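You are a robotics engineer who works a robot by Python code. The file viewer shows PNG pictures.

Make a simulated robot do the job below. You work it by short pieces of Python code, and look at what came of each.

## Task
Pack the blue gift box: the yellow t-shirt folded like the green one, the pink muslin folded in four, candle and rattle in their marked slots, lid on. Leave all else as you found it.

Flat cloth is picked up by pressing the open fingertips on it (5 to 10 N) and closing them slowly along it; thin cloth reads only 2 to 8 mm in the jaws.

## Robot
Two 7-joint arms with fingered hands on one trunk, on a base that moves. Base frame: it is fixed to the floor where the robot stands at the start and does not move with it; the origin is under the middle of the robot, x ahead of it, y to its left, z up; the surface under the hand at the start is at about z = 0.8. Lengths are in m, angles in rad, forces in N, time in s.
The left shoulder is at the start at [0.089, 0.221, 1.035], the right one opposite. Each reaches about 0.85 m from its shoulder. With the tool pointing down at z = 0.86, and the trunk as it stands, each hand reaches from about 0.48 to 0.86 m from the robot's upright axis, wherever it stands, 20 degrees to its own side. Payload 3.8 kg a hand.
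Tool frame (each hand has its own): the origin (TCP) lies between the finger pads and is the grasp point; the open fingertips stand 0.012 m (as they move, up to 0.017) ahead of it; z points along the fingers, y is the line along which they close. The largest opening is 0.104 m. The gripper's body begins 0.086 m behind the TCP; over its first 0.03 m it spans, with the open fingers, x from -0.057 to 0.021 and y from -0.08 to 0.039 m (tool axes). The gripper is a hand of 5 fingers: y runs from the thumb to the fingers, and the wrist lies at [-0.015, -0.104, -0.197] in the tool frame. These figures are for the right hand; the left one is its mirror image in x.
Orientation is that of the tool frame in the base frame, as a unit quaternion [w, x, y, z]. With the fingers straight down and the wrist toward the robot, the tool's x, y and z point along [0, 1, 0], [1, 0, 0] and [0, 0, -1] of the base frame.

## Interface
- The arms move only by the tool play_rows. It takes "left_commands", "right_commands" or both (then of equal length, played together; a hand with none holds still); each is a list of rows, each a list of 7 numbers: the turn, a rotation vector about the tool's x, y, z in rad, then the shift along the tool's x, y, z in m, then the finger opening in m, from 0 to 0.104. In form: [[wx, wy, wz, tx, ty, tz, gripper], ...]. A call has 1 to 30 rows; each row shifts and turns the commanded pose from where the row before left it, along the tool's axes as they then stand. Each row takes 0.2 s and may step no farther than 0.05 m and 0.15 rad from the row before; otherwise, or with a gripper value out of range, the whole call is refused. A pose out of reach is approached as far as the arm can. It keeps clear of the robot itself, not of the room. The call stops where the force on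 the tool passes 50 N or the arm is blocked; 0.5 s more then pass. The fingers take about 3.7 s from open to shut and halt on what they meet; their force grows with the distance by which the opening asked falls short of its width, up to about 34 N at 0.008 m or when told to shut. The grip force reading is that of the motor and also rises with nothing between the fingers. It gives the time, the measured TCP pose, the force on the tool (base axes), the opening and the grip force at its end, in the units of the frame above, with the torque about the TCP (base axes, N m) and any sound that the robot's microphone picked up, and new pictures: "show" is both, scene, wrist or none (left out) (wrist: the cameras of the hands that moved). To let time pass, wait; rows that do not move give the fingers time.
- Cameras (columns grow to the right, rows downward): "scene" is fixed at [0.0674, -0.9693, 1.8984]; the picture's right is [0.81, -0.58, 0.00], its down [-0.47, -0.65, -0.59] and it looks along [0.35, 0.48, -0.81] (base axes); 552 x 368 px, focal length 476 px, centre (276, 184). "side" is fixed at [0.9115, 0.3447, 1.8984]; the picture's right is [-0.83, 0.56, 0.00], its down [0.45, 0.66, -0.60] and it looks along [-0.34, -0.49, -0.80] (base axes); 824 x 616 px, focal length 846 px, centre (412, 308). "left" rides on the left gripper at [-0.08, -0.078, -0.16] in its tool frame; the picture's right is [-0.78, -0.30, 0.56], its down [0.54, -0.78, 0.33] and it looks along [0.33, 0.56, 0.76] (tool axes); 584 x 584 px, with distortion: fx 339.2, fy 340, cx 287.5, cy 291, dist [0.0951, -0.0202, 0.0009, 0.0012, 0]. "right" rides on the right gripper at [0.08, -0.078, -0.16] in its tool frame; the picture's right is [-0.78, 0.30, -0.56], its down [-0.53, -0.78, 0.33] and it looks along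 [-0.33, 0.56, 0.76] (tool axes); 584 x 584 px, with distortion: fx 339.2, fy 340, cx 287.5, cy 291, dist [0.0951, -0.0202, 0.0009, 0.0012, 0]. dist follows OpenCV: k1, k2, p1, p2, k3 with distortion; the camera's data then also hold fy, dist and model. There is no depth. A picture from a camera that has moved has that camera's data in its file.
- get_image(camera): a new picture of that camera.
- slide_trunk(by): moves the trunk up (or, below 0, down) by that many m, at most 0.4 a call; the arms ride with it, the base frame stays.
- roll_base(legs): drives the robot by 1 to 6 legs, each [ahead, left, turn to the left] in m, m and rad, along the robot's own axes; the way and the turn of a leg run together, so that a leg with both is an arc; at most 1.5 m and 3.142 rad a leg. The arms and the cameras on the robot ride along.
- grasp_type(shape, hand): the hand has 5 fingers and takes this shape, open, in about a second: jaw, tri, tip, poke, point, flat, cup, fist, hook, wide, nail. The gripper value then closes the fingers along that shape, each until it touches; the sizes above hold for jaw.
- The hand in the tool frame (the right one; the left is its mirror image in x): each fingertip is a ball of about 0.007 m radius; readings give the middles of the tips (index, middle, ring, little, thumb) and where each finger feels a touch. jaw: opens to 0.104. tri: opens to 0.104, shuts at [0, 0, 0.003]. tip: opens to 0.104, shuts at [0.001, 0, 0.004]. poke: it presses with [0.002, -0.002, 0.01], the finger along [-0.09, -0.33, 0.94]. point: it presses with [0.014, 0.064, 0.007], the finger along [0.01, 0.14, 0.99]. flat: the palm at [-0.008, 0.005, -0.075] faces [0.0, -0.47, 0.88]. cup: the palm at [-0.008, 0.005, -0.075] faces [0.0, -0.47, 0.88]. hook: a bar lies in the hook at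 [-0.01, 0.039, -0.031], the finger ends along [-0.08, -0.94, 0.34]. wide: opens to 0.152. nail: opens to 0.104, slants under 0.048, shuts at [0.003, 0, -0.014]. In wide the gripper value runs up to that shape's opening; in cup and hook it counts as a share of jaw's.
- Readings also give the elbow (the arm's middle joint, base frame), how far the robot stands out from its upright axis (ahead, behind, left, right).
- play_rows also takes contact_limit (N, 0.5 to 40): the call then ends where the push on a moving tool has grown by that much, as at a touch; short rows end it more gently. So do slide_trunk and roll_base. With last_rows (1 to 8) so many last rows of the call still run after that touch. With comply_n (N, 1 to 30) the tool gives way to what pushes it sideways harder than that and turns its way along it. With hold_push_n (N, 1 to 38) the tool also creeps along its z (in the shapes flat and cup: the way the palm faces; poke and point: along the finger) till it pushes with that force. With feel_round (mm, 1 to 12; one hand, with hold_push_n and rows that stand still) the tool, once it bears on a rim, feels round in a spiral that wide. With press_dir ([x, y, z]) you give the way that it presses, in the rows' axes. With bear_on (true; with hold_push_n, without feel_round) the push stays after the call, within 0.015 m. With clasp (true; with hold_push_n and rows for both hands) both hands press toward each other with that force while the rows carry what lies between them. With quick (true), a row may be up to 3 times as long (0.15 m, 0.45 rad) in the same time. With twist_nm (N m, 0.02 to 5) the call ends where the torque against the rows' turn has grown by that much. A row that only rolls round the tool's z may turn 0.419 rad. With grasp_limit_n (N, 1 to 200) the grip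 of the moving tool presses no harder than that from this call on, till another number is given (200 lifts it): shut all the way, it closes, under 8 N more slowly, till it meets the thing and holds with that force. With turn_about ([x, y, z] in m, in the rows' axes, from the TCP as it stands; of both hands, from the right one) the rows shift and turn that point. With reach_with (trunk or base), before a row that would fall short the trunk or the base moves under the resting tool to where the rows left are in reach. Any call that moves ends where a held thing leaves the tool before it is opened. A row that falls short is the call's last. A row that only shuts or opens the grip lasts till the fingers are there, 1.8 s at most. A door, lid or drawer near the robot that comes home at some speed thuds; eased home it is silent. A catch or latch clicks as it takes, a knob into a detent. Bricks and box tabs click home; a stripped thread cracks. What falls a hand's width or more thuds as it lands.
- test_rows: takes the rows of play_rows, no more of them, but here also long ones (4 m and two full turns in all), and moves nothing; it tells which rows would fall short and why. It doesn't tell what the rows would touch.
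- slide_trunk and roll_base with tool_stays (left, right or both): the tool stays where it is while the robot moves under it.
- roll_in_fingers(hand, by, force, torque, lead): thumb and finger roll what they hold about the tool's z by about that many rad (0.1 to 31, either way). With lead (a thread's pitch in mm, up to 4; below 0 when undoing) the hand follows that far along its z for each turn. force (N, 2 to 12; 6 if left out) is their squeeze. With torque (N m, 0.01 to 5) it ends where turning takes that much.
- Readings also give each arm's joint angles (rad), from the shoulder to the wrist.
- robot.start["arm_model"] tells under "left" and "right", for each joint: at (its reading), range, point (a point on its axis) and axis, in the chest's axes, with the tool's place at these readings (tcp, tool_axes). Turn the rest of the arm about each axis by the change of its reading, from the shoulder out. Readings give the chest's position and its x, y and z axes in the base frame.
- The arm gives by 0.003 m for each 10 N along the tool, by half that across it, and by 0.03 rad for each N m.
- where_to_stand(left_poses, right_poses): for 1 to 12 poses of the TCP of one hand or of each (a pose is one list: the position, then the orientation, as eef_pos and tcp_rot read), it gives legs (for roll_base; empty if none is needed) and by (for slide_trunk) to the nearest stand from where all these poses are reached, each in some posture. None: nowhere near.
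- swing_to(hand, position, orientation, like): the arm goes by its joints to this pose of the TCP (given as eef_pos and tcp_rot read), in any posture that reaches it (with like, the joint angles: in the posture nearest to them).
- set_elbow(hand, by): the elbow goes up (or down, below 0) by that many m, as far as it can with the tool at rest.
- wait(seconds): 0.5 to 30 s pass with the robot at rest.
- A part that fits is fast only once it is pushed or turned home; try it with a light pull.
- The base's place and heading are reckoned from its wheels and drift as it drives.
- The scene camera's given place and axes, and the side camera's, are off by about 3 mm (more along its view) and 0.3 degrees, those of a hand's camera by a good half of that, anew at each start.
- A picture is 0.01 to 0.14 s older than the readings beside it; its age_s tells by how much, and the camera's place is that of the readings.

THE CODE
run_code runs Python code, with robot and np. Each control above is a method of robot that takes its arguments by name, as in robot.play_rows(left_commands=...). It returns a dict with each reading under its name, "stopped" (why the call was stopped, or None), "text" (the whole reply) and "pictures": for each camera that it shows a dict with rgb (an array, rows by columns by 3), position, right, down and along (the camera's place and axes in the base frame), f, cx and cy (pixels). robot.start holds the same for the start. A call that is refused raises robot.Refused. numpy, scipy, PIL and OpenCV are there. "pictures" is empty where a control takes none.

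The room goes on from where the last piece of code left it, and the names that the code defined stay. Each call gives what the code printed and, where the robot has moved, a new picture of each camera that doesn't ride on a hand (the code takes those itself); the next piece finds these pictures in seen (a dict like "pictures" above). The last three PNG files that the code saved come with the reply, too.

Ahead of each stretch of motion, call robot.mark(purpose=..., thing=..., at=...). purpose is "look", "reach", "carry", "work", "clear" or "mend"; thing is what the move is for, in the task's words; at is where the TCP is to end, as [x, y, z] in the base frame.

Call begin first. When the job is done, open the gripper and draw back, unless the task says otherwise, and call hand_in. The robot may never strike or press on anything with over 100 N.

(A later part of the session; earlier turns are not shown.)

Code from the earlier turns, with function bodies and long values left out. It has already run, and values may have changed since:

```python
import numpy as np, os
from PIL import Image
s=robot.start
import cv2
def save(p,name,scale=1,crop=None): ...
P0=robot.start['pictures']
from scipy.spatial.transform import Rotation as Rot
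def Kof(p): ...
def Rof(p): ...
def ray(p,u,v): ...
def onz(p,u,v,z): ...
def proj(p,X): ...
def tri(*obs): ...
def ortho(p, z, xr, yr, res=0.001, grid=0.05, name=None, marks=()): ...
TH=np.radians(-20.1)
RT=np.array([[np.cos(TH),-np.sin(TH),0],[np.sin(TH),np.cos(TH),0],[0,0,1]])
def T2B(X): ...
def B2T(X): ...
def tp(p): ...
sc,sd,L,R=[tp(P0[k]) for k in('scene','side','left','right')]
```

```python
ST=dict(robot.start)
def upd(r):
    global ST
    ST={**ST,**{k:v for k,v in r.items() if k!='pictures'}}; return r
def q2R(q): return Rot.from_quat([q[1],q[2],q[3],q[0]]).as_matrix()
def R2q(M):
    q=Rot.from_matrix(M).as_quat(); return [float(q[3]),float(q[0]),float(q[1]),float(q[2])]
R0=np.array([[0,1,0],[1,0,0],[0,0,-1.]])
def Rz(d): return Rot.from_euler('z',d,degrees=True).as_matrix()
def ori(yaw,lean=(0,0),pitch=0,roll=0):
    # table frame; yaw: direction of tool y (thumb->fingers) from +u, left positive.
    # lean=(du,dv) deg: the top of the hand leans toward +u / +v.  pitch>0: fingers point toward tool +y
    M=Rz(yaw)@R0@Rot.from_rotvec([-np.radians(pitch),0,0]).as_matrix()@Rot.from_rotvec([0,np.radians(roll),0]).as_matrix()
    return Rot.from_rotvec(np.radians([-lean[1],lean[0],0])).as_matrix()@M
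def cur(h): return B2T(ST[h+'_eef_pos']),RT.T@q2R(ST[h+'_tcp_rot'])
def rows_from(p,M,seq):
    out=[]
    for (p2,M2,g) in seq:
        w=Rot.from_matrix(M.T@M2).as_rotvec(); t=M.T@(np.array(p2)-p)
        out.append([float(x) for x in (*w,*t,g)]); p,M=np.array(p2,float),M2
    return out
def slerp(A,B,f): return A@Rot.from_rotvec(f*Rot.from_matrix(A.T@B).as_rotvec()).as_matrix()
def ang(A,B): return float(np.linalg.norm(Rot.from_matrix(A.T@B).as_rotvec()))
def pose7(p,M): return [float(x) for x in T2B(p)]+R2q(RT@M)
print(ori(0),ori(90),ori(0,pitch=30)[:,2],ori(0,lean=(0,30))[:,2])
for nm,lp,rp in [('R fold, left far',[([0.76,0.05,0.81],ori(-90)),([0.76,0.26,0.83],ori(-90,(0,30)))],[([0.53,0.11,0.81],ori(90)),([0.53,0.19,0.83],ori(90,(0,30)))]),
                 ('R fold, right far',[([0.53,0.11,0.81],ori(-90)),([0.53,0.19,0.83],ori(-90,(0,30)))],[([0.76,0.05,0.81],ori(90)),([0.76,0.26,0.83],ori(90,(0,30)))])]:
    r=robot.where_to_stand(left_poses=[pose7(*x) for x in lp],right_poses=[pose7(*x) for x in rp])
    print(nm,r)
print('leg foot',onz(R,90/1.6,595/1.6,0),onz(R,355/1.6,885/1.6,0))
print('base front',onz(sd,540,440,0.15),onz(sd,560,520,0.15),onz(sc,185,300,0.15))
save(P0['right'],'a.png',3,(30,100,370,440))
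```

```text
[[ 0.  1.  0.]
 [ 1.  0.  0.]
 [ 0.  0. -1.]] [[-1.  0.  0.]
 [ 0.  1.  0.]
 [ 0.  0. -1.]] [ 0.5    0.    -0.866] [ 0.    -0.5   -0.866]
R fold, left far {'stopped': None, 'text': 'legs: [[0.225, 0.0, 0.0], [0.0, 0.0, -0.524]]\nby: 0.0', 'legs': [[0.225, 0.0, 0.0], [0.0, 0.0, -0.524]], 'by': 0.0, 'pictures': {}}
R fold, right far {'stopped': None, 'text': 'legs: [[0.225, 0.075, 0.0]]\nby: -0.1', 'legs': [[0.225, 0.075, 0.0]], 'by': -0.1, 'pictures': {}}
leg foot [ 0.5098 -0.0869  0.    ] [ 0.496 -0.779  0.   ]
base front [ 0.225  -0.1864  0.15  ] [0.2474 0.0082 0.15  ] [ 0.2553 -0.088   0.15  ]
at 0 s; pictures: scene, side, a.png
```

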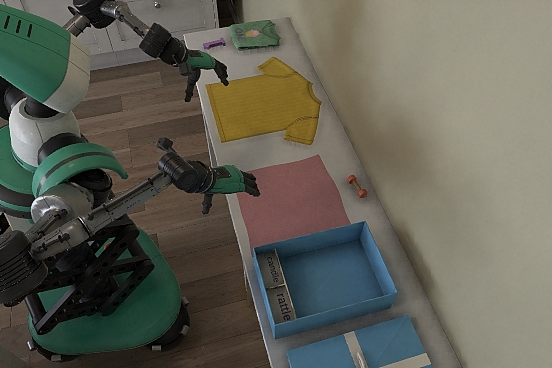

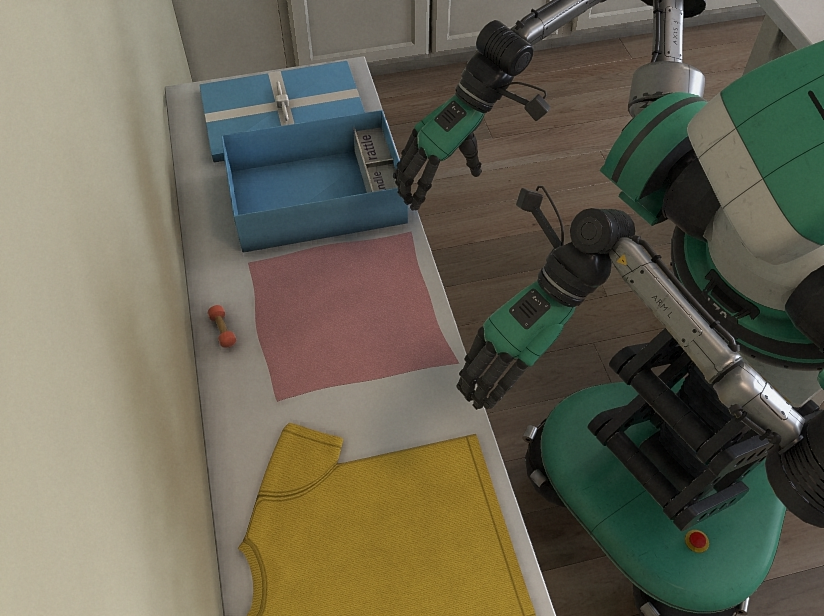

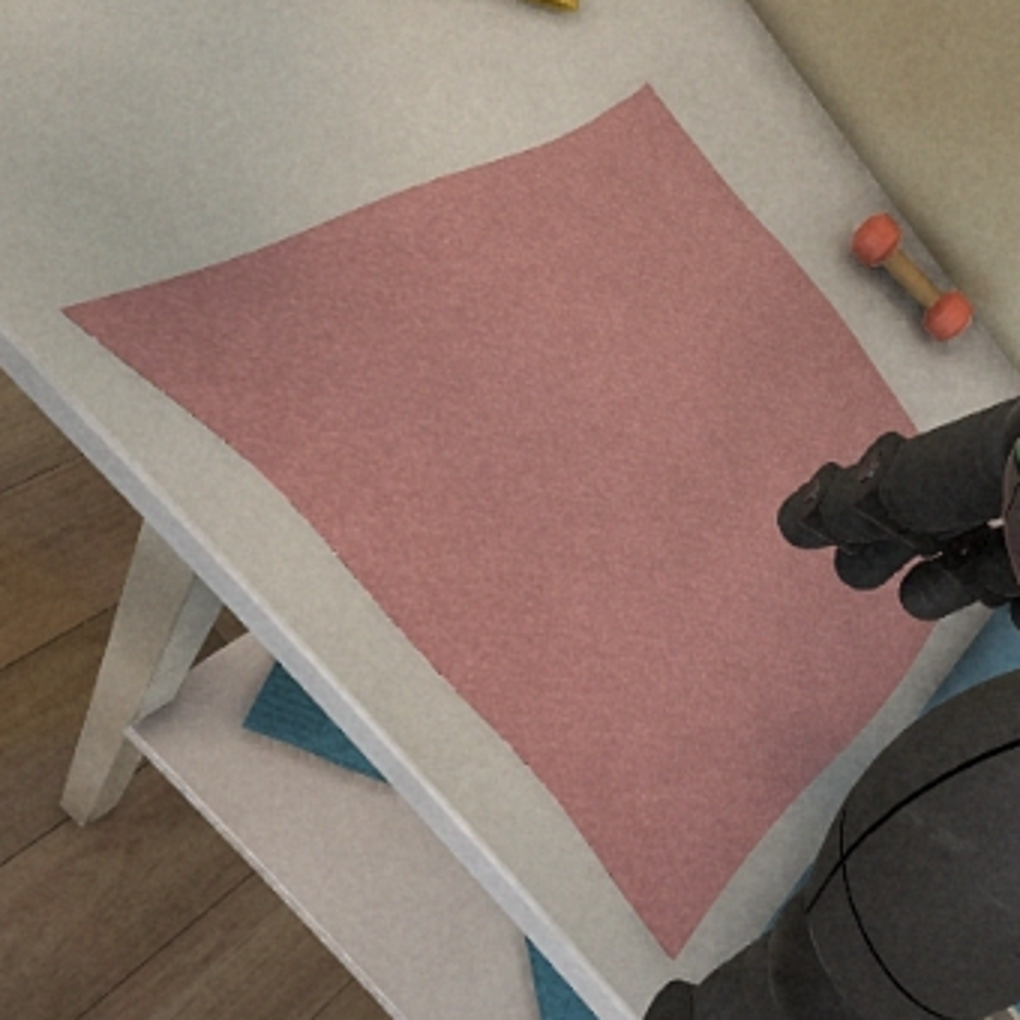

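```python
from scipy.optimize import least_squares
AM=robot.start['arm_model']
def fk(h,q,full=False):
    m=AM[h]; M=np.eye(3); t=np.zeros(3); pts=[]
    for i in range(7):
        a=np.array(m['axis'][i]); a=a/np.linalg.norm(a); c=np.array(m['point'][i])
        pts.append(M@c+t)
        Ri=Rot.from_rotvec(a*(q[i]-m['at'][i])).as_matrix()
        t=M@(c-Ri@c)+t; M=M@Ri
    p=M@np.array(m['tcp'])+t; Mt=M@np.array(m['tool_axes']).T
    return (p,Mt,pts) if full else (p,Mt)
def chest_now(): return B2T(ST['chest position']),RT.T@np.array(ST['chest axes']).T
def chest_at(u,v,hd=0,dz=0):
    C=np.array(robot.start['chest axes']).T; return np.array([u,v,dz])+Rz(hd)@np.array([0.053,0,1.0456]),Rz(hd)@C
for h in('left','right'):
    cp,C=chest_now(); p,M=fk(h,ST[h+'_joint angles']); print(cp+C@p,cur(h)[0],ang(C@M,cur(h)[1]))
def ik(h,p,M,ch,q0,w=0.003):
    cp,C=ch; pc=C.T@(np.array(p)-cp); Mc=C.T@M; rg=np.array(AM[h]['range']); lo,hi=rg[:,0]+0.05,rg[:,1]-0.05
    q0=np.clip(q0,lo+1e-3,hi-1e-3)
    def f(q):
        a,b=fk(h,q); return np.r_[a-pc,0.3*Rot.from_matrix(Mc.T@b).as_rotvec(),w*(q-q0)]
    r=least_squares(f,q0,bounds=(lo,hi),max_nfev=60); a,b,pts=fk(h,r.x,True)
    return r.x,float(np.linalg.norm(a-pc)),ang(b,Mc),[cp+C@x for x in pts]
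def trace(h,poses,ch,q0=None,verbose=True):
    q=np.array(ST[h+'_joint angles'] if q0 is None else q0); cp,C=ch; p,M=fk(h,q); p=cp+C@p; M=C@M
    for (p2,M2) in poses:
        n=int(max(np.linalg.norm(p2-p)/0.1,ang(M,M2)/0.4))+1
        for k in range(1,n+1):
            q,e,ea,pts=ik(h,p+(np.array(p2)-p)*k/n,slerp(M,M2,k/n),ch,q)
        p,M=np.array(p2,float),M2
        if verbose: print(h,np.round(p2,3),'err %.4f %.3f'%(e,ea),'q',np.round(q,2),'elb',np.round(pts[3],2),'wr',np.round(pts[5],2))
    return q
for u0 in (0.06,0.12):
  ch=chest_at(u0,0.222)
  print('u0',u0)
  trace('left',[([0.53,0.11,0.81],ori(-90)),([0.53,0.19,0.83],ori(-90,(0,30))),([0.76,0.40,0.81],ori(-90)),([0.76,0.18,0.83],ori(-90,(0,-30))),([0.82,0.28,0.81],ori(-20))],ch)
  trace('right',[([0.76,0.04,0.81],ori(90)),([0.76,0.26,0.83],ori(90,(0,30))),([0.53,0.33,0.81],ori(90)),([0.53,0.25,0.83],ori(90,(0,-30))),([0.82,0.16,0.81],ori(20))],ch)
```

```text
[0.4873 0.1087 1.0109] [0.4873 0.1084 1.0102] 0.0029045758472702704
[ 0.4672 -0.2433  0.9767] [ 0.4676 -0.2431  0.9765] 0.0006850897666015079
u0 0.06
left [0.53 0.11 0.81] err 0.0000 0.000 q [ 1.67  0.37 -1.44  1.69  1.59 -1.03 -0.31] elb [0.43 0.52 0.99] wr [0.55 0.21 1.01]
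left [0.53 0.19 0.83] err 0.0000 0.000 q [ 1.24  0.8  -1.11  1.91  2.   -0.78 -0.9 ] elb [0.34 0.64 0.92] wr [0.55 0.38 0.95]
left [0.76 0.4  0.81] err 0.0031 0.008 q [ 1.77  0.2  -1.24  0.21  1.89 -1.56 -1.58] elb [0.44 0.48 1.02] wr [0.77 0.5  1.01]
left [0.76 0.18 0.83] err 0.0372 0.093 q [ 1.88 -0.31 -1.5   0.19  1.62 -1.45 -1.08] elb [0.42 0.33 1.04] wr [0.72 0.19 1.05]
left [0.82 0.28 0.81] err 0.0237 0.053 q [ 1.81 -0.15 -1.5   0.08  1.58 -0.95 -0.15] elb [0.44 0.37 1.03] wr [0.76 0.32 1.01]
right [0.76 0.04 0.81] err 0.0384 0.092 q [-1.1   2.52  1.12  1.01  2.54 -1.13 -1.45] elb [ 0.4  -0.15  1.07] wr [ 0.72 -0.08  1.01]
right [0.76 0.26 0.83] err 0.1514 0.354 q [-1.1   2.52  1.38  1.57  1.77 -1.04 -0.66] elb [ 0.4  -0.15  1.08] wr [0.62 0.1  1.05]
right [0.53 0.33 0.81] err 0.0566 0.105 q [-1.1   2.52  1.3   1.96  1.87 -0.64 -0.37] elb [ 0.4  -0.15  1.07] wr [0.51 0.16 1.01]
right [0.53 0.25 0.83] err 0.0059 0.037 q [-1.1   2.31  1.14  1.94  2.81 -0.46 -1.41] elb [ 0.37 -0.2   1.06] wr [0.54 0.06 0.96]
right [0.82 0.16 0.81] err 0.0702 0.121 q [-1.1   2.52  1.22  1.43  1.36 -0.66  0.63] elb [ 0.4  -0.15  1.07] wr [0.66 0.05 1.01]
u0 0.12
left [0.53 0.11 0.81] err 0.0000 0.000 q [ 1.7   0.43 -1.5   1.92  1.51 -0.98 -0.11] elb [0.49 0.54 0.99] wr [0.55 0.21 1.01]
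left [0.53 0.19 0.83] err 0.0000 0.000 q [ 1.27  0.94 -1.21  2.14  1.95 -0.64 -0.8 ] elb [0.38 0.66 0.94] wr [0.55 0.38 0.95]
left [0.76 0.4  0.81] err 0.0000 0.000 q [ 1.64  0.64 -1.26  1.04  1.93 -1.41 -1.23] elb [0.46 0.59 0.99] wr [0.78 0.5  1.01]
left [0.76 0.18 0.83] err 0.0022 0.005 q [ 1.88 -0.33 -1.52  0.22  1.64 -1.53 -1.02] elb [0.48 0.32 1.04] wr [0.77 0.17 1.05]
left [0.82 0.28 0.81] err 0.0000 0.000 q [ 1.77  0.48 -1.52  1.3   1.16 -1.    0.58] elb [0.48 0.55 1.01] wr [0.73 0.33 1.01]
right [0.76 0.04 0.81] err 0.0006 0.002 q [-1.1   2.52  1.12  1.04  2.54 -1.19 -1.42] elb [ 0.46 -0.15  1.07] wr [ 0.77 -0.06  1.01]
right [0.76 0.26 0.83] err 0.1251 0.298 q [-1.1   2.52  1.4   1.66  1.76 -1.09 -0.57] elb [ 0.46 -0.15  1.08] wr [0.66 0.12 1.06]
right [0.53 0.33 0.81] err 0.0440 0.081 q [-1.1   2.52  1.31  2.1   1.72 -0.64 -0.16] elb [ 0.46 -0.15  1.07] wr [0.53 0.17 1.01]
right [0.53 0.25 0.83] err 0.0001 0.001 q [-1.1   2.21  1.1   2.14  2.79 -0.35 -1.44] elb [ 0.41 -0.22  1.06] wr [0.54 0.06 0.95]
right [0.82 0.16 0.81] err 0.0349 0.065 q [-1.1   2.52  1.24  1.53  1.3  -0.76  0.73] elb [ 0.46 -0.15  1.07] wr [0.69 0.08 1.01]
at 0 s; pictures: none, as the robot has not moved
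```

```python
def base_now():
    x,y,hd=ST['robot x, y, heading']; p=B2T([x,y,0]); return p[0],p[1],hd-TH
def leg_to(u,v,hd=0.0):
    u0,v0,h0=base_now(); th=hd-h0; D=np.array([u-u0,v-v0,0])
    d=Rz(-np.degrees(h0+th/2))@D; sn=np.sinc(th/2/np.pi)
    return [float(d[0]/sn),float(d[1]/sn),float(th)]
def mark(purpose,thing,at): robot.mark(purpose=purpose,thing=thing,at=[float(x) for x in T2B(at)])
def rep(r=None,hands=('left','right')):
    if r is not None and r.get('stopped'): print('STOPPED:',r['stopped'])
    for h in hands:
        p,M=cur(h); print(h,'p',p,'z',np.round(M[:,2],2),'y',np.round(M[:,1],2),'F',np.round(B2T(ST[h+'_ft_force']),1),'open',ST[h+'_opening'],'gf',ST[h+'_gripper_force'],'q',np.round(ST[h+'_joint angles'],2),'elb',np.round(B2T(ST[h+'_elbow']),2))
def img(c):
    r=robot.get_image(camera=c); return tp(r['pictures'][c])
mark('reach','yellow t-shirt',[0.53,0.11,0.85])
lg=leg_to(0.13,0.215); print(lg)
r=upd(robot.roll_base(legs=[lg])); print(r['text']); rep(r); print(base_now())
Lp=img('left'); Rp=img('right'); save(Lp,'a.png',1.5); save(Rp,'b.png',1.5)
```

```text
[0.16810998010954126, 0.19204795968549732, -0.3538111796508603]
t: 2.4
left_eef_pos: [0.6362, -0.0744, 1.0098]
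left_tcp_rot: [0.003, 0.821, 0.571, 0.001]
left_ft_force: [-0.3, -0.1, 0.3]
left_ft_torque: [0.02, -0.04, 0.03]
left_opening: 0.1038
left_gripper_force: 0.1
left_shape: jaw
left_fingertips: [[-0.0054, 0.0587, 0.0028], [0.0105, 0.0598, 0.004], [0.0279, 0.0604, -0.0003], [0.0429, 0.0564, -0.0183], [0.0006, -0.0593, 0.0021]]
left_joint angles: [2.208, 0.269, -1.41, 1.77, 1.304, -1.703, 1.463]
left_elbow: [0.6269, 0.288, 1.1399]
right_eef_pos: [0.3924, -0.3278, 0.9764]
right_tcp_rot: [-0.003, 0.824, 0.567, -0.001]
right_ft_force: [0.0, -0.1, 0.1]
right_ft_torque: [0.01, 0.0, 0.01]
right_opening: 0.1038
right_gripper_force: 0.1
right_shape: jaw
right_fingertips: [[0.0055, 0.0584, 0.0026], [-0.0105, 0.0583, 0.0041], [-0.0284, 0.0589, -0.0002], [-0.0429, 0.0567, -0.0194], [0.0001, -0.0585, 0.0021]]
right_joint angles: [1.255, 2.473, -0.709, 2.402, 2.115, -0.878, 0.157]
right_elbow: [-0.0241, -0.2021, 1.1759]
trunk travel left (down, up): [-0.127, 0.329]
robot x, y, heading: [0.1936, 0.1624, -0.356]
stands out: [0.57, 0.36, 0.35, 0.48]
chest position: [0.2441, 0.1432, 1.0456]
chest axes: [[0.8986, -0.3381, -0.2798], [0.352, 0.936, -0.0005], [0.262, -0.098, 0.9601]]
left p [0.623  0.1488 1.0098] z [ 0.01 -0.   -1.  ] y [ 1.   -0.    0.01] F [-0.2 -0.2  0.3] open 0.1038 gf 0.1 q [ 2.21  0.27 -1.41  1.77  1.3  -1.7   1.46] elb [0.49 0.49 1.14]
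right p [ 0.4812 -0.173   0.9764] z [-0.01  0.   -1.  ] y [ 1.   -0.01 -0.01] F [ 0.  -0.1  0.1] open 0.1038 gf 0.1 q [ 1.25  2.47 -0.71  2.4   2.12 -0.88  0.16] elb [ 0.05 -0.2   1.18]
(np.float64(0.12599831280483162), np.float64(0.219041423411956), np.float64(-0.0051888203491397))
at 2 s; pictures: scene, side, a.png, b.png
```

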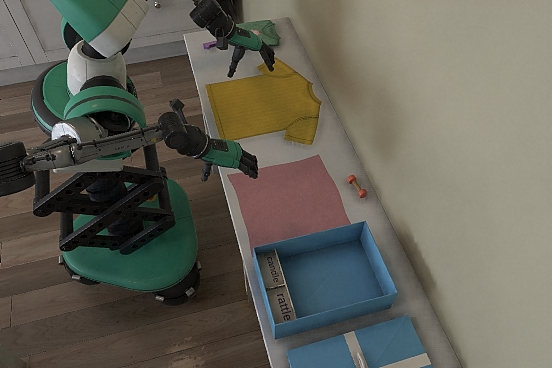

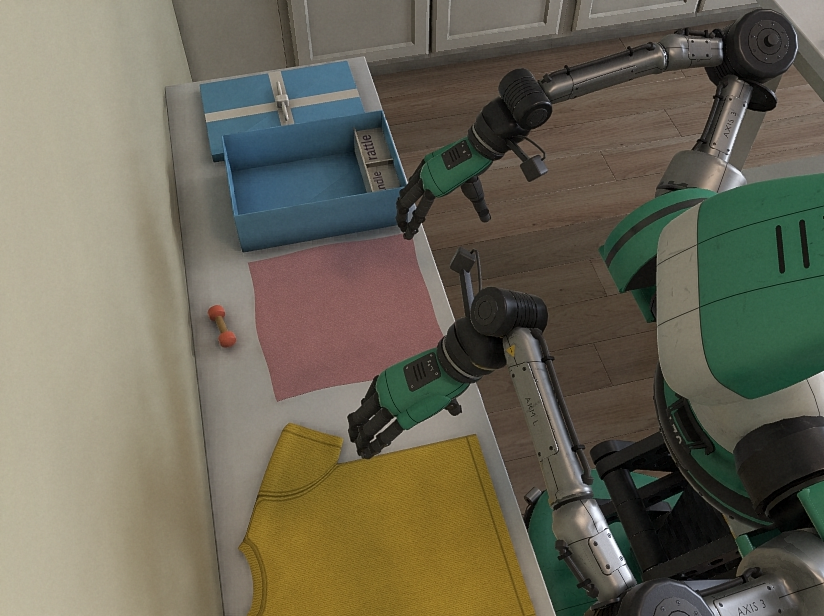

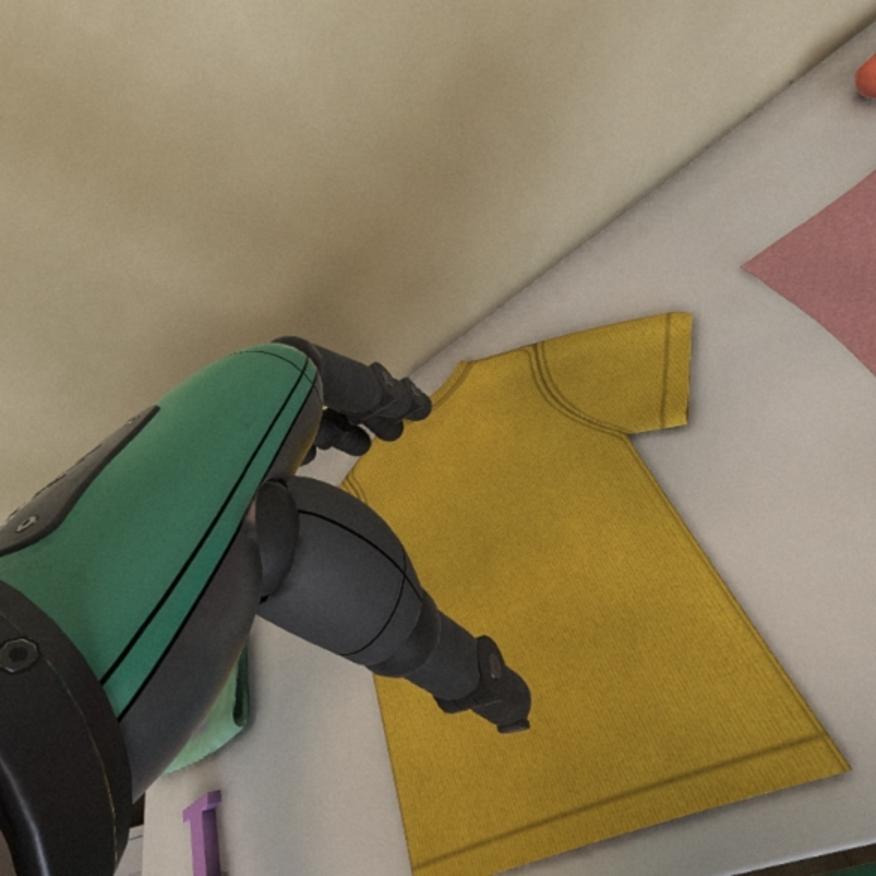

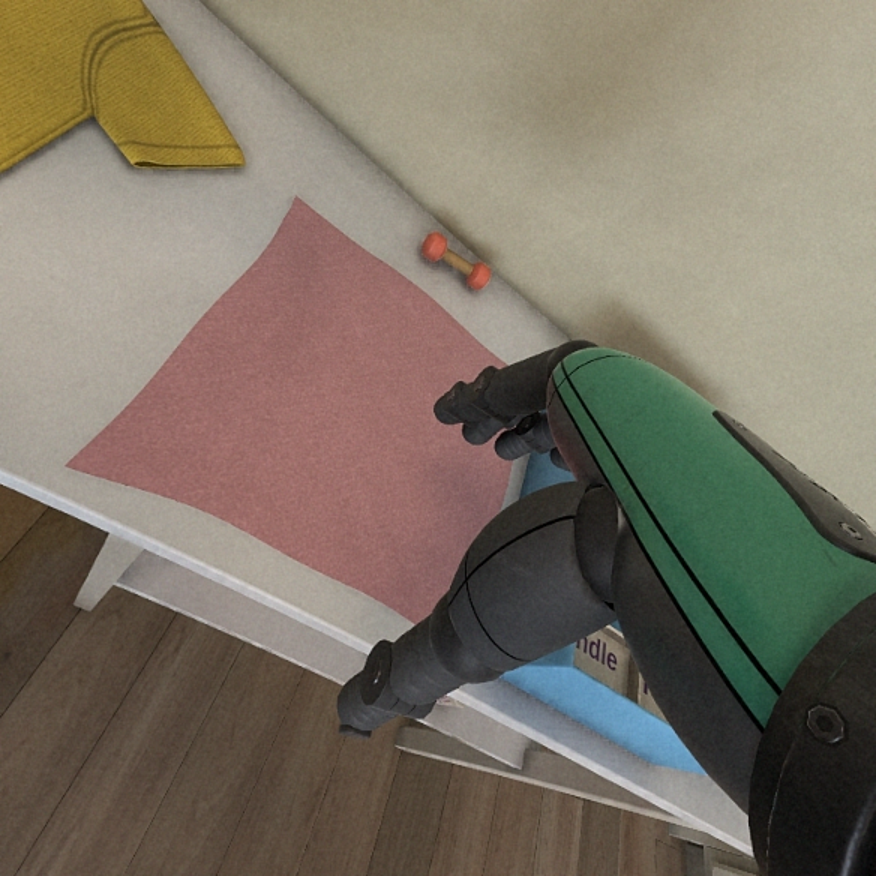

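```python
ortho(Lp,0.805,(0.45,0.92),(-0.1,0.7),0.0006,name='a.png');
ortho(Rp,0.805,(0.45,0.92),(-0.45,0.3),0.0006,name='b.png');
save(Lp,'c.png',6,(80,420,200,584))
def trows(h,wps,g=0.04):
    p,M=cur(h); return rows_from(p,M,[(a,b,g) for a,b in wps])
r=robot.test_rows(right_commands=trows('right',[([0.745,0.045,0.86],ori(57)),([0.745,0.045,0.812],ori(57)),([0.745,0.15,0.9],ori(57,(0,15))),([0.745,0.25,0.83],ori(57,(0,30)))])); print(r['text'])
r=robot.test_rows(left_commands=trows('left',[([0.525,0.11,0.86],ori(-80)),([0.525,0.11,0.812],ori(-80)),([0.525,0.15,0.85],ori(-80,(0,15))),([0.525,0.19,0.83],ori(-80,(0,30)))])); print(r['text'])
```

```text
right hand would fall short: row 4 (row 4: the arm would meet the other arm; short by 0.108 m and 0.227 rad; another posture of the arm reaches the last pose; with reach_with the robot looks for a place from which the rows are in reach)
right fingertips at the last pose, as now bent (base frame): [[0.825, 0.01, 0.803], [0.836, -0.003, 0.806], [0.848, -0.013, 0.814], [0.859, -0.016, 0.836], [0.74, -0.052, 0.854]]
every row is in reach
left fingertips at the last pose, as now bent (base frame): [[0.543, -0.052, 0.857], [0.56, -0.057, 0.855], [0.577, -0.059, 0.858], [0.595, -0.051, 0.871], [0.565, 0.048, 0.8]]
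at 2 s; pictures: scene, side, a.png, b.png, c.png
```

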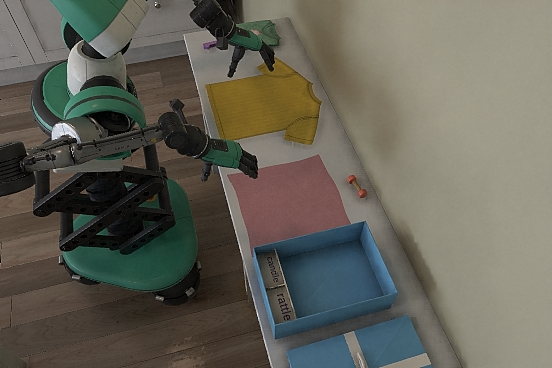

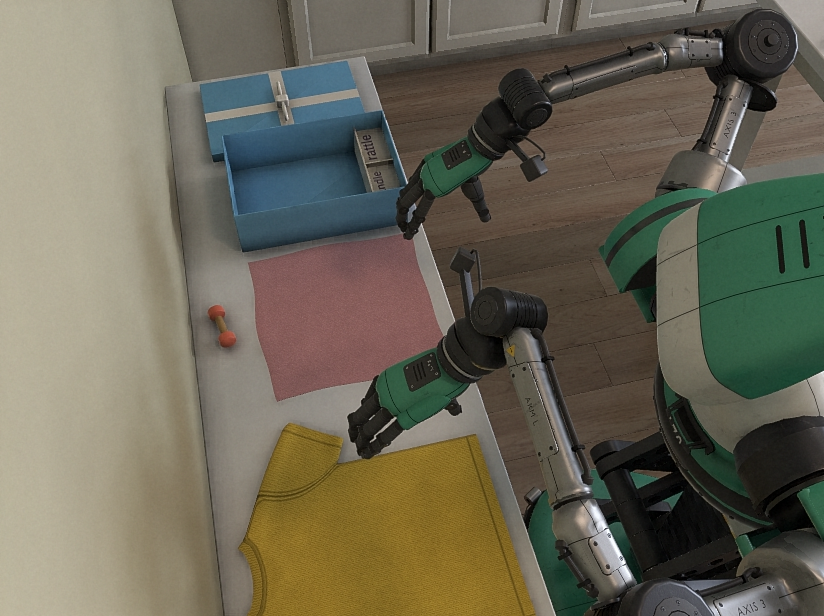

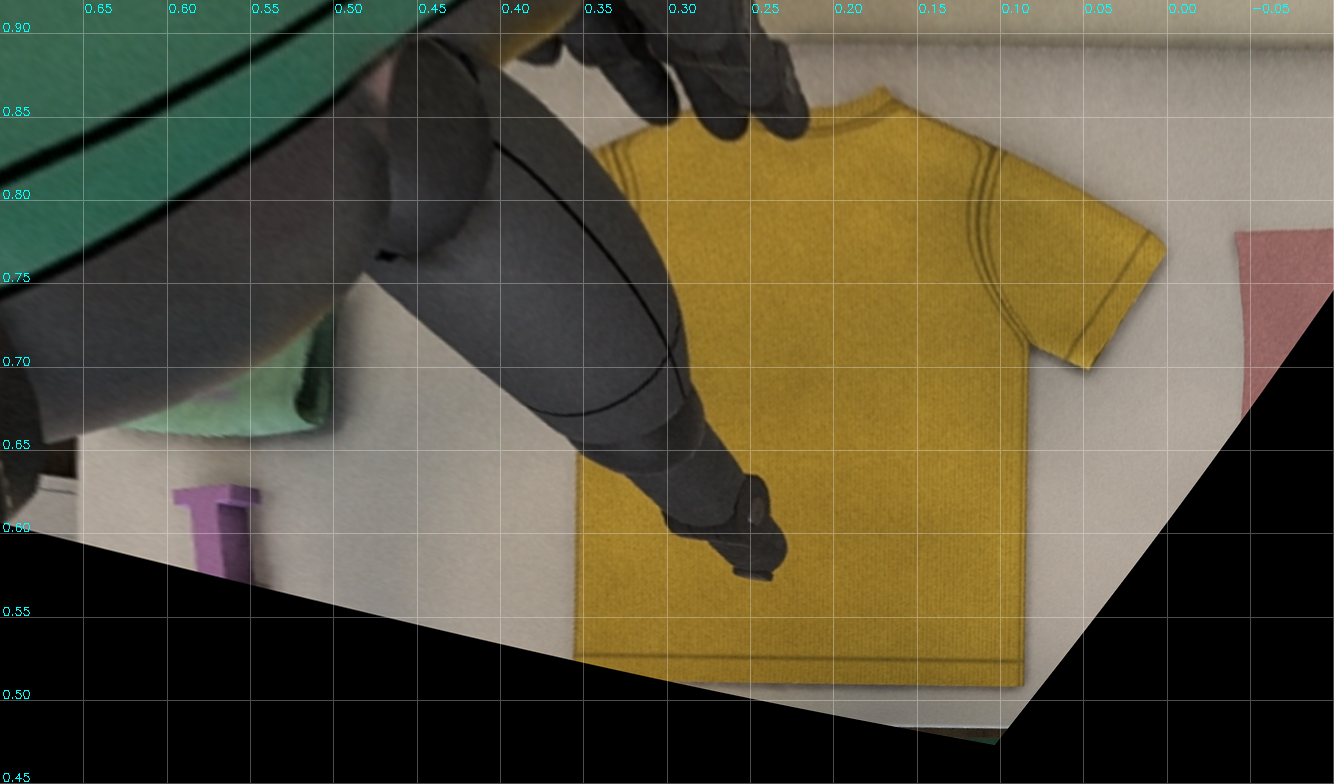

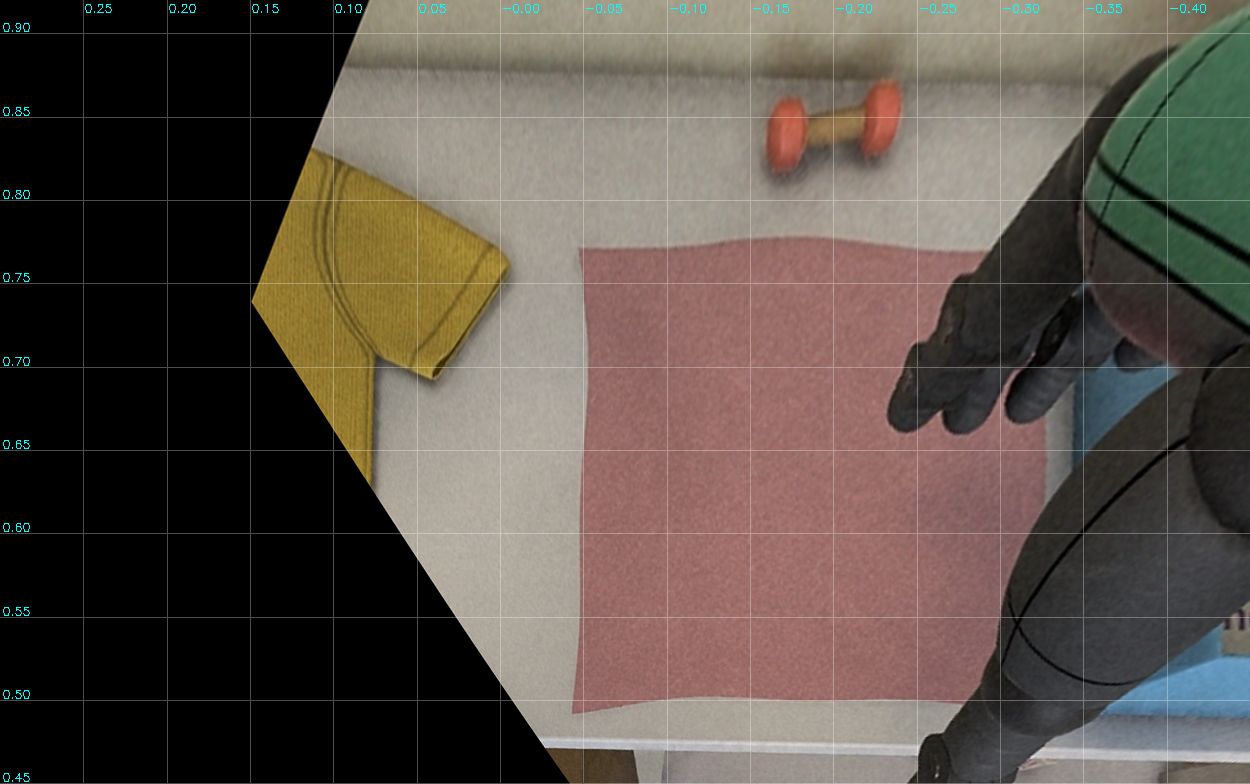

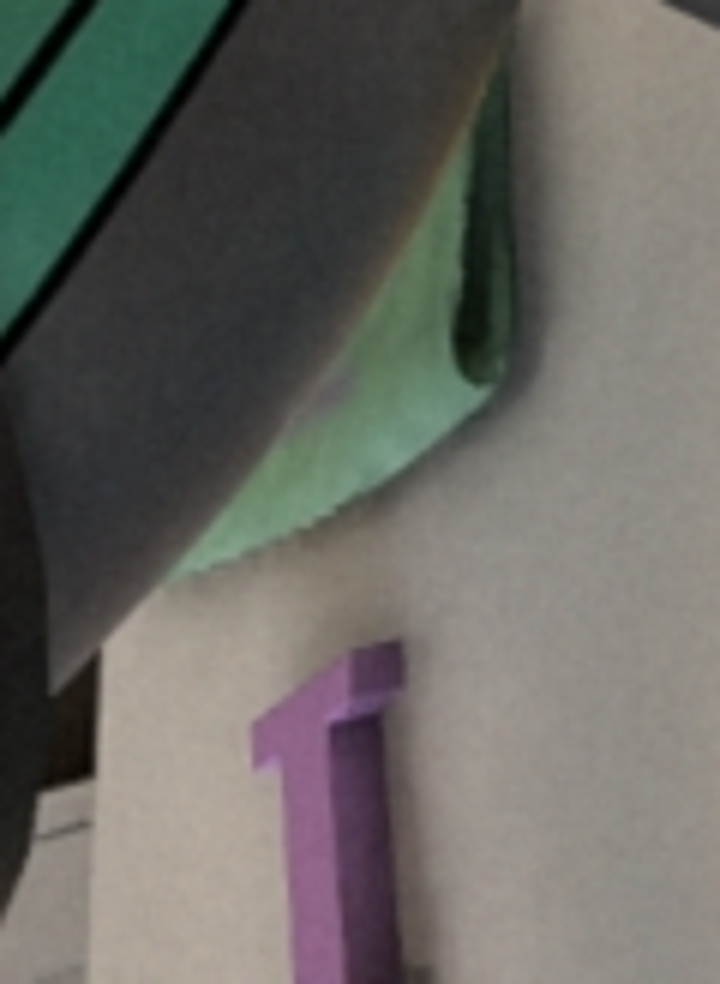

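```python
from scipy.interpolate import PchipInterpolator
G={'left':0.104,'right':0.104}
def dense(h,wps,n):
    # wps: list of (p,M,g[,t]); smooth path from the current pose, n rows
    p,M=cur(h); K=len(wps)
    ts=[0]+[w[3] if len(w)>3 else (i+1)/K for i,w in enumerate(wps)]
    Ps=np.array([p]+[np.array(w[0],float) for w in wps]); Ms=[M]+[w[1] for w in wps]; gs=[G[h]]+[w[2] for w in wps]
    f=PchipInterpolator(ts,Ps,axis=0); out=[]
    for k in range(1,n+1):
        t=k/n; i=min(max(np.searchsorted(ts,t-1e-9)-1,0),K-1); a=(t-ts[i])/(ts[i+1]-ts[i])
        out.append((f(t),slerp(Ms[i],Ms[i+1],a),float(np.clip(gs[i]+(gs[i+1]-gs[i])*a,0,0.152))))
    return rows_from(p,M,out)
def plan(left=None,right=None,n=None,step=0.04,astep=0.13):
    W={h:w for h,w in(('left',left),('right',right)) if w}
    for m in ([n] if n else range(1,61)):
        rows={h+'_commands':dense(h,w,m) for h,w in W.items()}
        A=np.vstack(list(rows.values()))
        if n or (np.linalg.norm(A[:,3:6],axis=1).max()<=step and np.linalg.norm(A[:,:3],axis=1).max()<=astep): return rows
def test(rows):
    r=robot.test_rows(**rows); print('rows',len(list(rows.values())[0]),'|',' / '.join(l for l in r['text'].split('\n') if 'fingertips' not in l)); return 'fall short' not in r['text']
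def play(rows,quiet=False,**kw):
    r=upd(robot.play_rows(**rows,**kw))
    for k,v in rows.items(): G[k.split('_')[0]]=v[-1][6]
    if not quiet:
        rep(r,[k.split('_')[0] for k in rows])
        for l in r['text'].split('\n'):
            key=l.split(':')[0]
            if not any(key.endswith(x) for x in('eef_pos','tcp_rot','ft_force','ft_torque','opening','gripper_force','shape','fingertips','angles','elbow','heading','stands out','chest position','chest axes','(down, up)')): print('  >',l)
    return r
rows=plan(left=[([0.55,0.125,0.90],ori(-70),0.036,0.7),([0.53,0.113,0.84],ori(-90),0.036,1)],right=[([0.70,0.0,0.90],ori(70),0.044,0.7),([0.757,0.042,0.84],ori(90),0.044,1)],n=17)
print(np.abs(np.array(rows['left_commands'])).max(0),np.abs(np.array(rows['right_commands'])).max(0))
ok=test(rows)
if ok:
    mark('reach','yellow t-shirt',[0.757,0.042,0.84])
    r=play(rows); print(ST['left_fingertips'],ST['right_fingertips'])
    Lp=img('left'); Rp=img('right'); save(Lp,'a.png',1.5); save(Rp,'b.png',1.5)
```

```text
[0.0005 0.0002 0.1023 0.0055 0.0076 0.0125 0.0983] [0.0004 0.0004 0.1039 0.0189 0.0243 0.0133 0.099 ]
rows 17 | every row is in reach
left p [0.5289 0.1124 0.8399] z [ 0.  0. -1.] y [-0. -1. -0.] F [ 0.  -0.3 -0.1] open 0.0365 gf 0.0 q [ 1.73  0.46 -1.44  1.97  1.54 -1.04 -0.08] elb [0.49 0.54 1.01]
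right p [0.7574 0.0411 0.8407] z [ 0. -0. -1.] y [-0.  1. -0.] F [-0.2 -0.2  0.2] open 0.0444 gf 0.0 q [ 1.41  0.5  -0.68  1.1   1.5  -1.69 -1.13] elb [ 0.46 -0.13  0.94]
  > t: 6.4
  > left joints allow a turn about the tool's z of: [2.967, -2.967]
  > right joints allow a turn about the tool's z of: [3.84, -0.698]
[[-0.0071, 0.0242, 0.0045], [0.0106, 0.0252, 0.0039], [0.0272, 0.0258, 0.0006], [0.0414, 0.0273, -0.0122], [-0.0001, -0.0266, 0.0037]] [[0.0059, 0.0292, 0.0032], [-0.0111, 0.0296, 0.0041], [-0.0272, 0.0305, 0.0007], [-0.0428, 0.0319, -0.0123], [0.0003, -0.0298, 0.0034]]
at 6 s; pictures: scene, side, a.png, b.png
```

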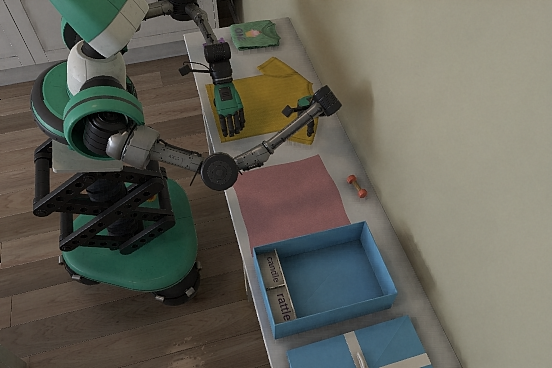

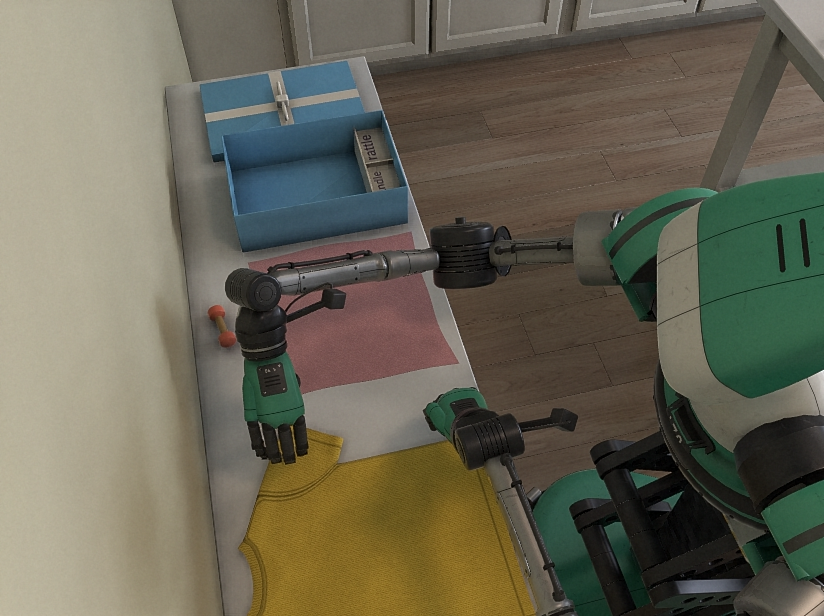

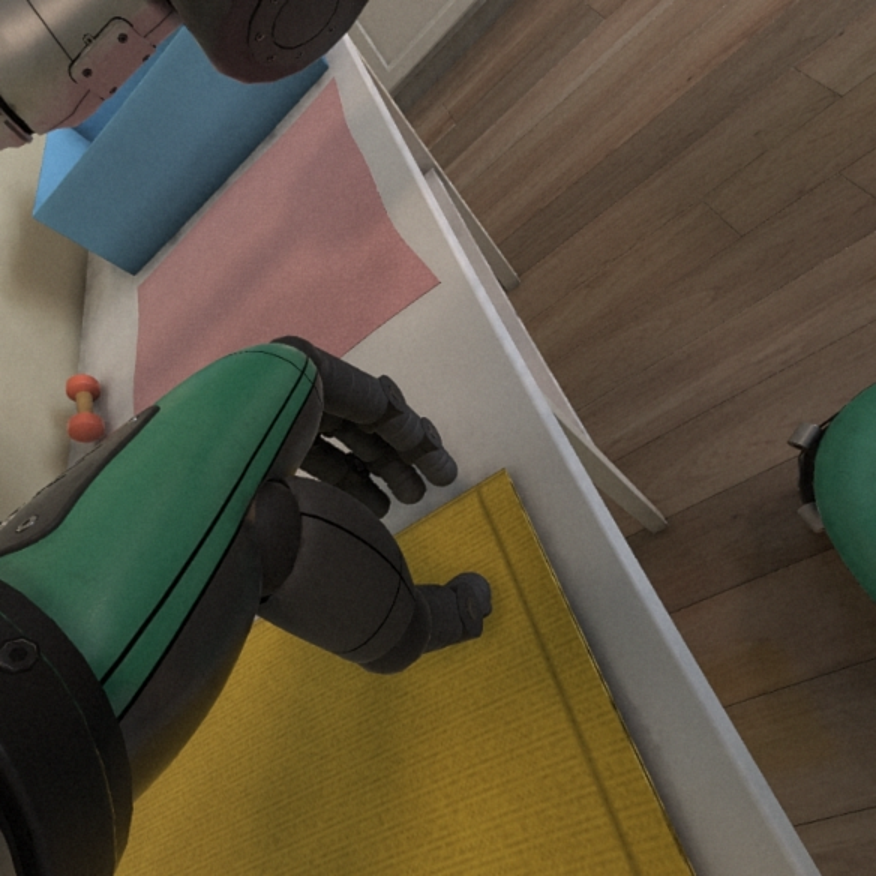

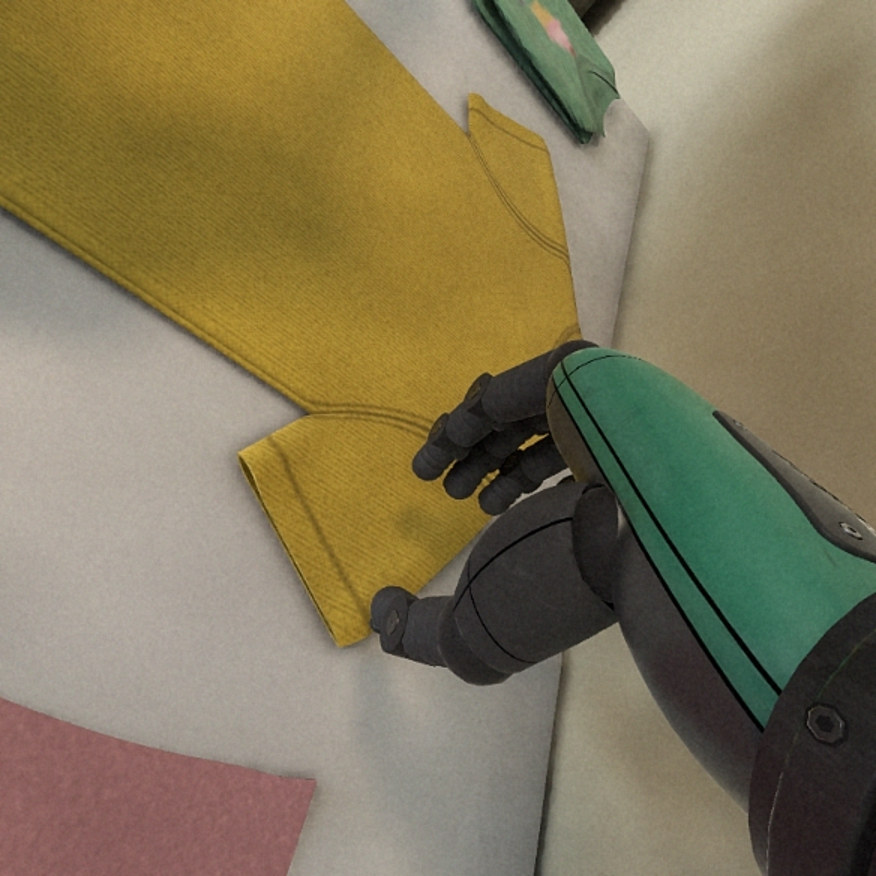

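```python
def tips(h):
    p,M=cur(h); return p+np.array(ST[h+'_fingertips'])@M.T
a=ortho(Lp,0.804,(0.46,0.62),(0.02,0.22),0.0003,grid=0.02,marks=tips('left'))
b=ortho(Rp,0.804,(0.66,0.86),(-0.04,0.16),0.0003,grid=0.02,marks=tips('right'))
Image.fromarray(a).save('a.png');Image.fromarray(b).save('b.png')
print(tips('left'),tips('right'))
for h,p in(('left',Lp),('right',Rp)): print(proj(p,tips(h))*1.5)
print(tri((Lp,506/1.5,469/1.5),(L,668/1.6,595/1.6)))
```

```text
[[0.5218 0.0882 0.8354]
 [0.5395 0.0872 0.836 ]
 [0.5561 0.0866 0.8394]
 [0.5702 0.0851 0.8522]
 [0.5288 0.139  0.8362]] [[0.7515 0.0703 0.8374]
 [0.7685 0.0707 0.8365]
 [0.7846 0.0716 0.8399]
 [0.8002 0.0731 0.8529]
 [0.7571 0.0113 0.8374]]
[[441.0525 471.9649]
 [406.2804 491.504 ]
 [371.355  508.1949]
 [325.0067 515.2114]
 [469.3829 600.6599]]
[[427.7345 463.0293]
 [458.2676 483.7666]
 [492.2543 498.9794]
 [540.9132 507.2978]
 [389.2212 610.5266]]
(array([0.5054, 0.0909, 0.8131]), [0.0021, 0.0021])
at 6 s; pictures: a.png, b.png
```

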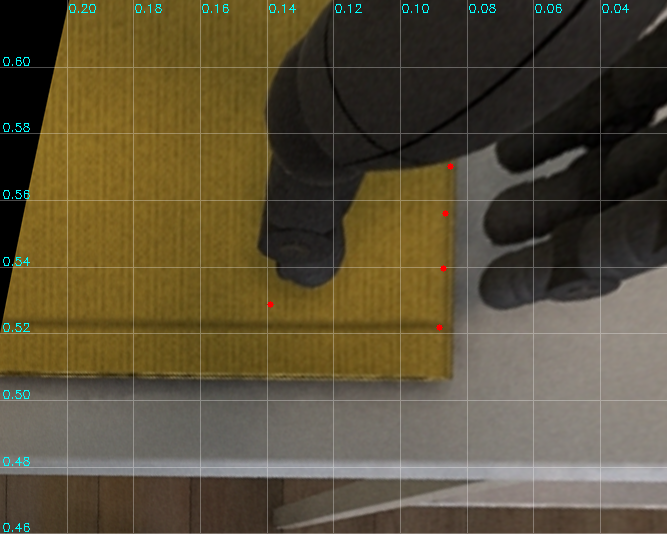

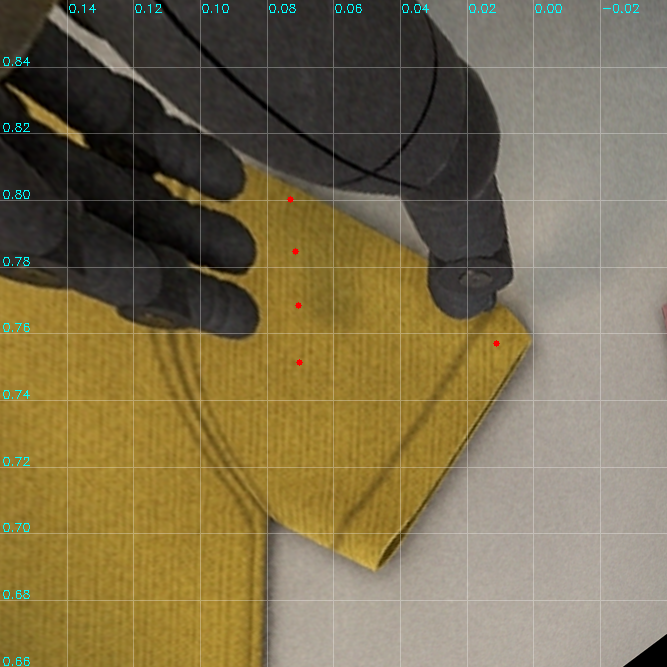

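```python
mark('reach','yellow t-shirt',[0.757,0.042,0.815])
def still(h,n): return [[0,0,0,0,0,0,G[h]] for _ in range(n)]
lr=still('left',10); rr=still('right',10)
lr[0][4]=-0.0015; lr[0][5]=0.007; rr[0][5]=0.007
r=play({'left_commands':lr,'right_commands':rr},hold_push_n=6)
print(ST['left_fingertips'],ST['right_fingertips'])
Lp=img('left'); Rp=img('right'); save(Lp,'a.png',3,(170,200,430,480)); save(Rp,'b.png',3,(140,200,420,480))
```

```text
left p [0.5296 0.1139 0.8151] z [ 0.01  0.   -1.  ] y [ 0. -1. -0.] F [0.1 0.4 7.5] open 0.0365 gf 0.0 q [ 1.69  0.47 -1.48  1.97  1.48 -1.   -0.09] elb [0.49 0.54 0.99]
right p [0.757  0.0413 0.8104] z [ 0. -0. -1.] y [ 0.  1. -0.] F [ 0.  -0.1  0.1] open 0.0444 gf 0.0 q [ 1.36  0.5  -0.68  1.1   1.48 -1.64 -1.17] elb [ 0.46 -0.13  0.93]
  > t: 8.9
  > left_mean force: [0.13, -0.25, 2.18]
  > right_mean force: [0.04, -0.03, 0.15]
  > left joints allow a turn about the tool's z of: [2.967, -3.142]
  > right joints allow a turn about the tool's z of: [3.84, -0.698]
[[-0.006, 0.0249, 0.0046], [0.0106, 0.0252, 0.0039], [0.0272, 0.0258, 0.0006], [0.0414, 0.0273, -0.0122], [-0.0001, -0.0266, 0.0037]] [[0.0059, 0.0292, 0.0032], [-0.0111, 0.0296, 0.0041], [-0.0272, 0.0305, 0.0007], [-0.0428, 0.0319, -0.0123], [0.0003, -0.0298, 0.0034]]
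at 9 s; pictures: scene, side, a.png, b.png
```

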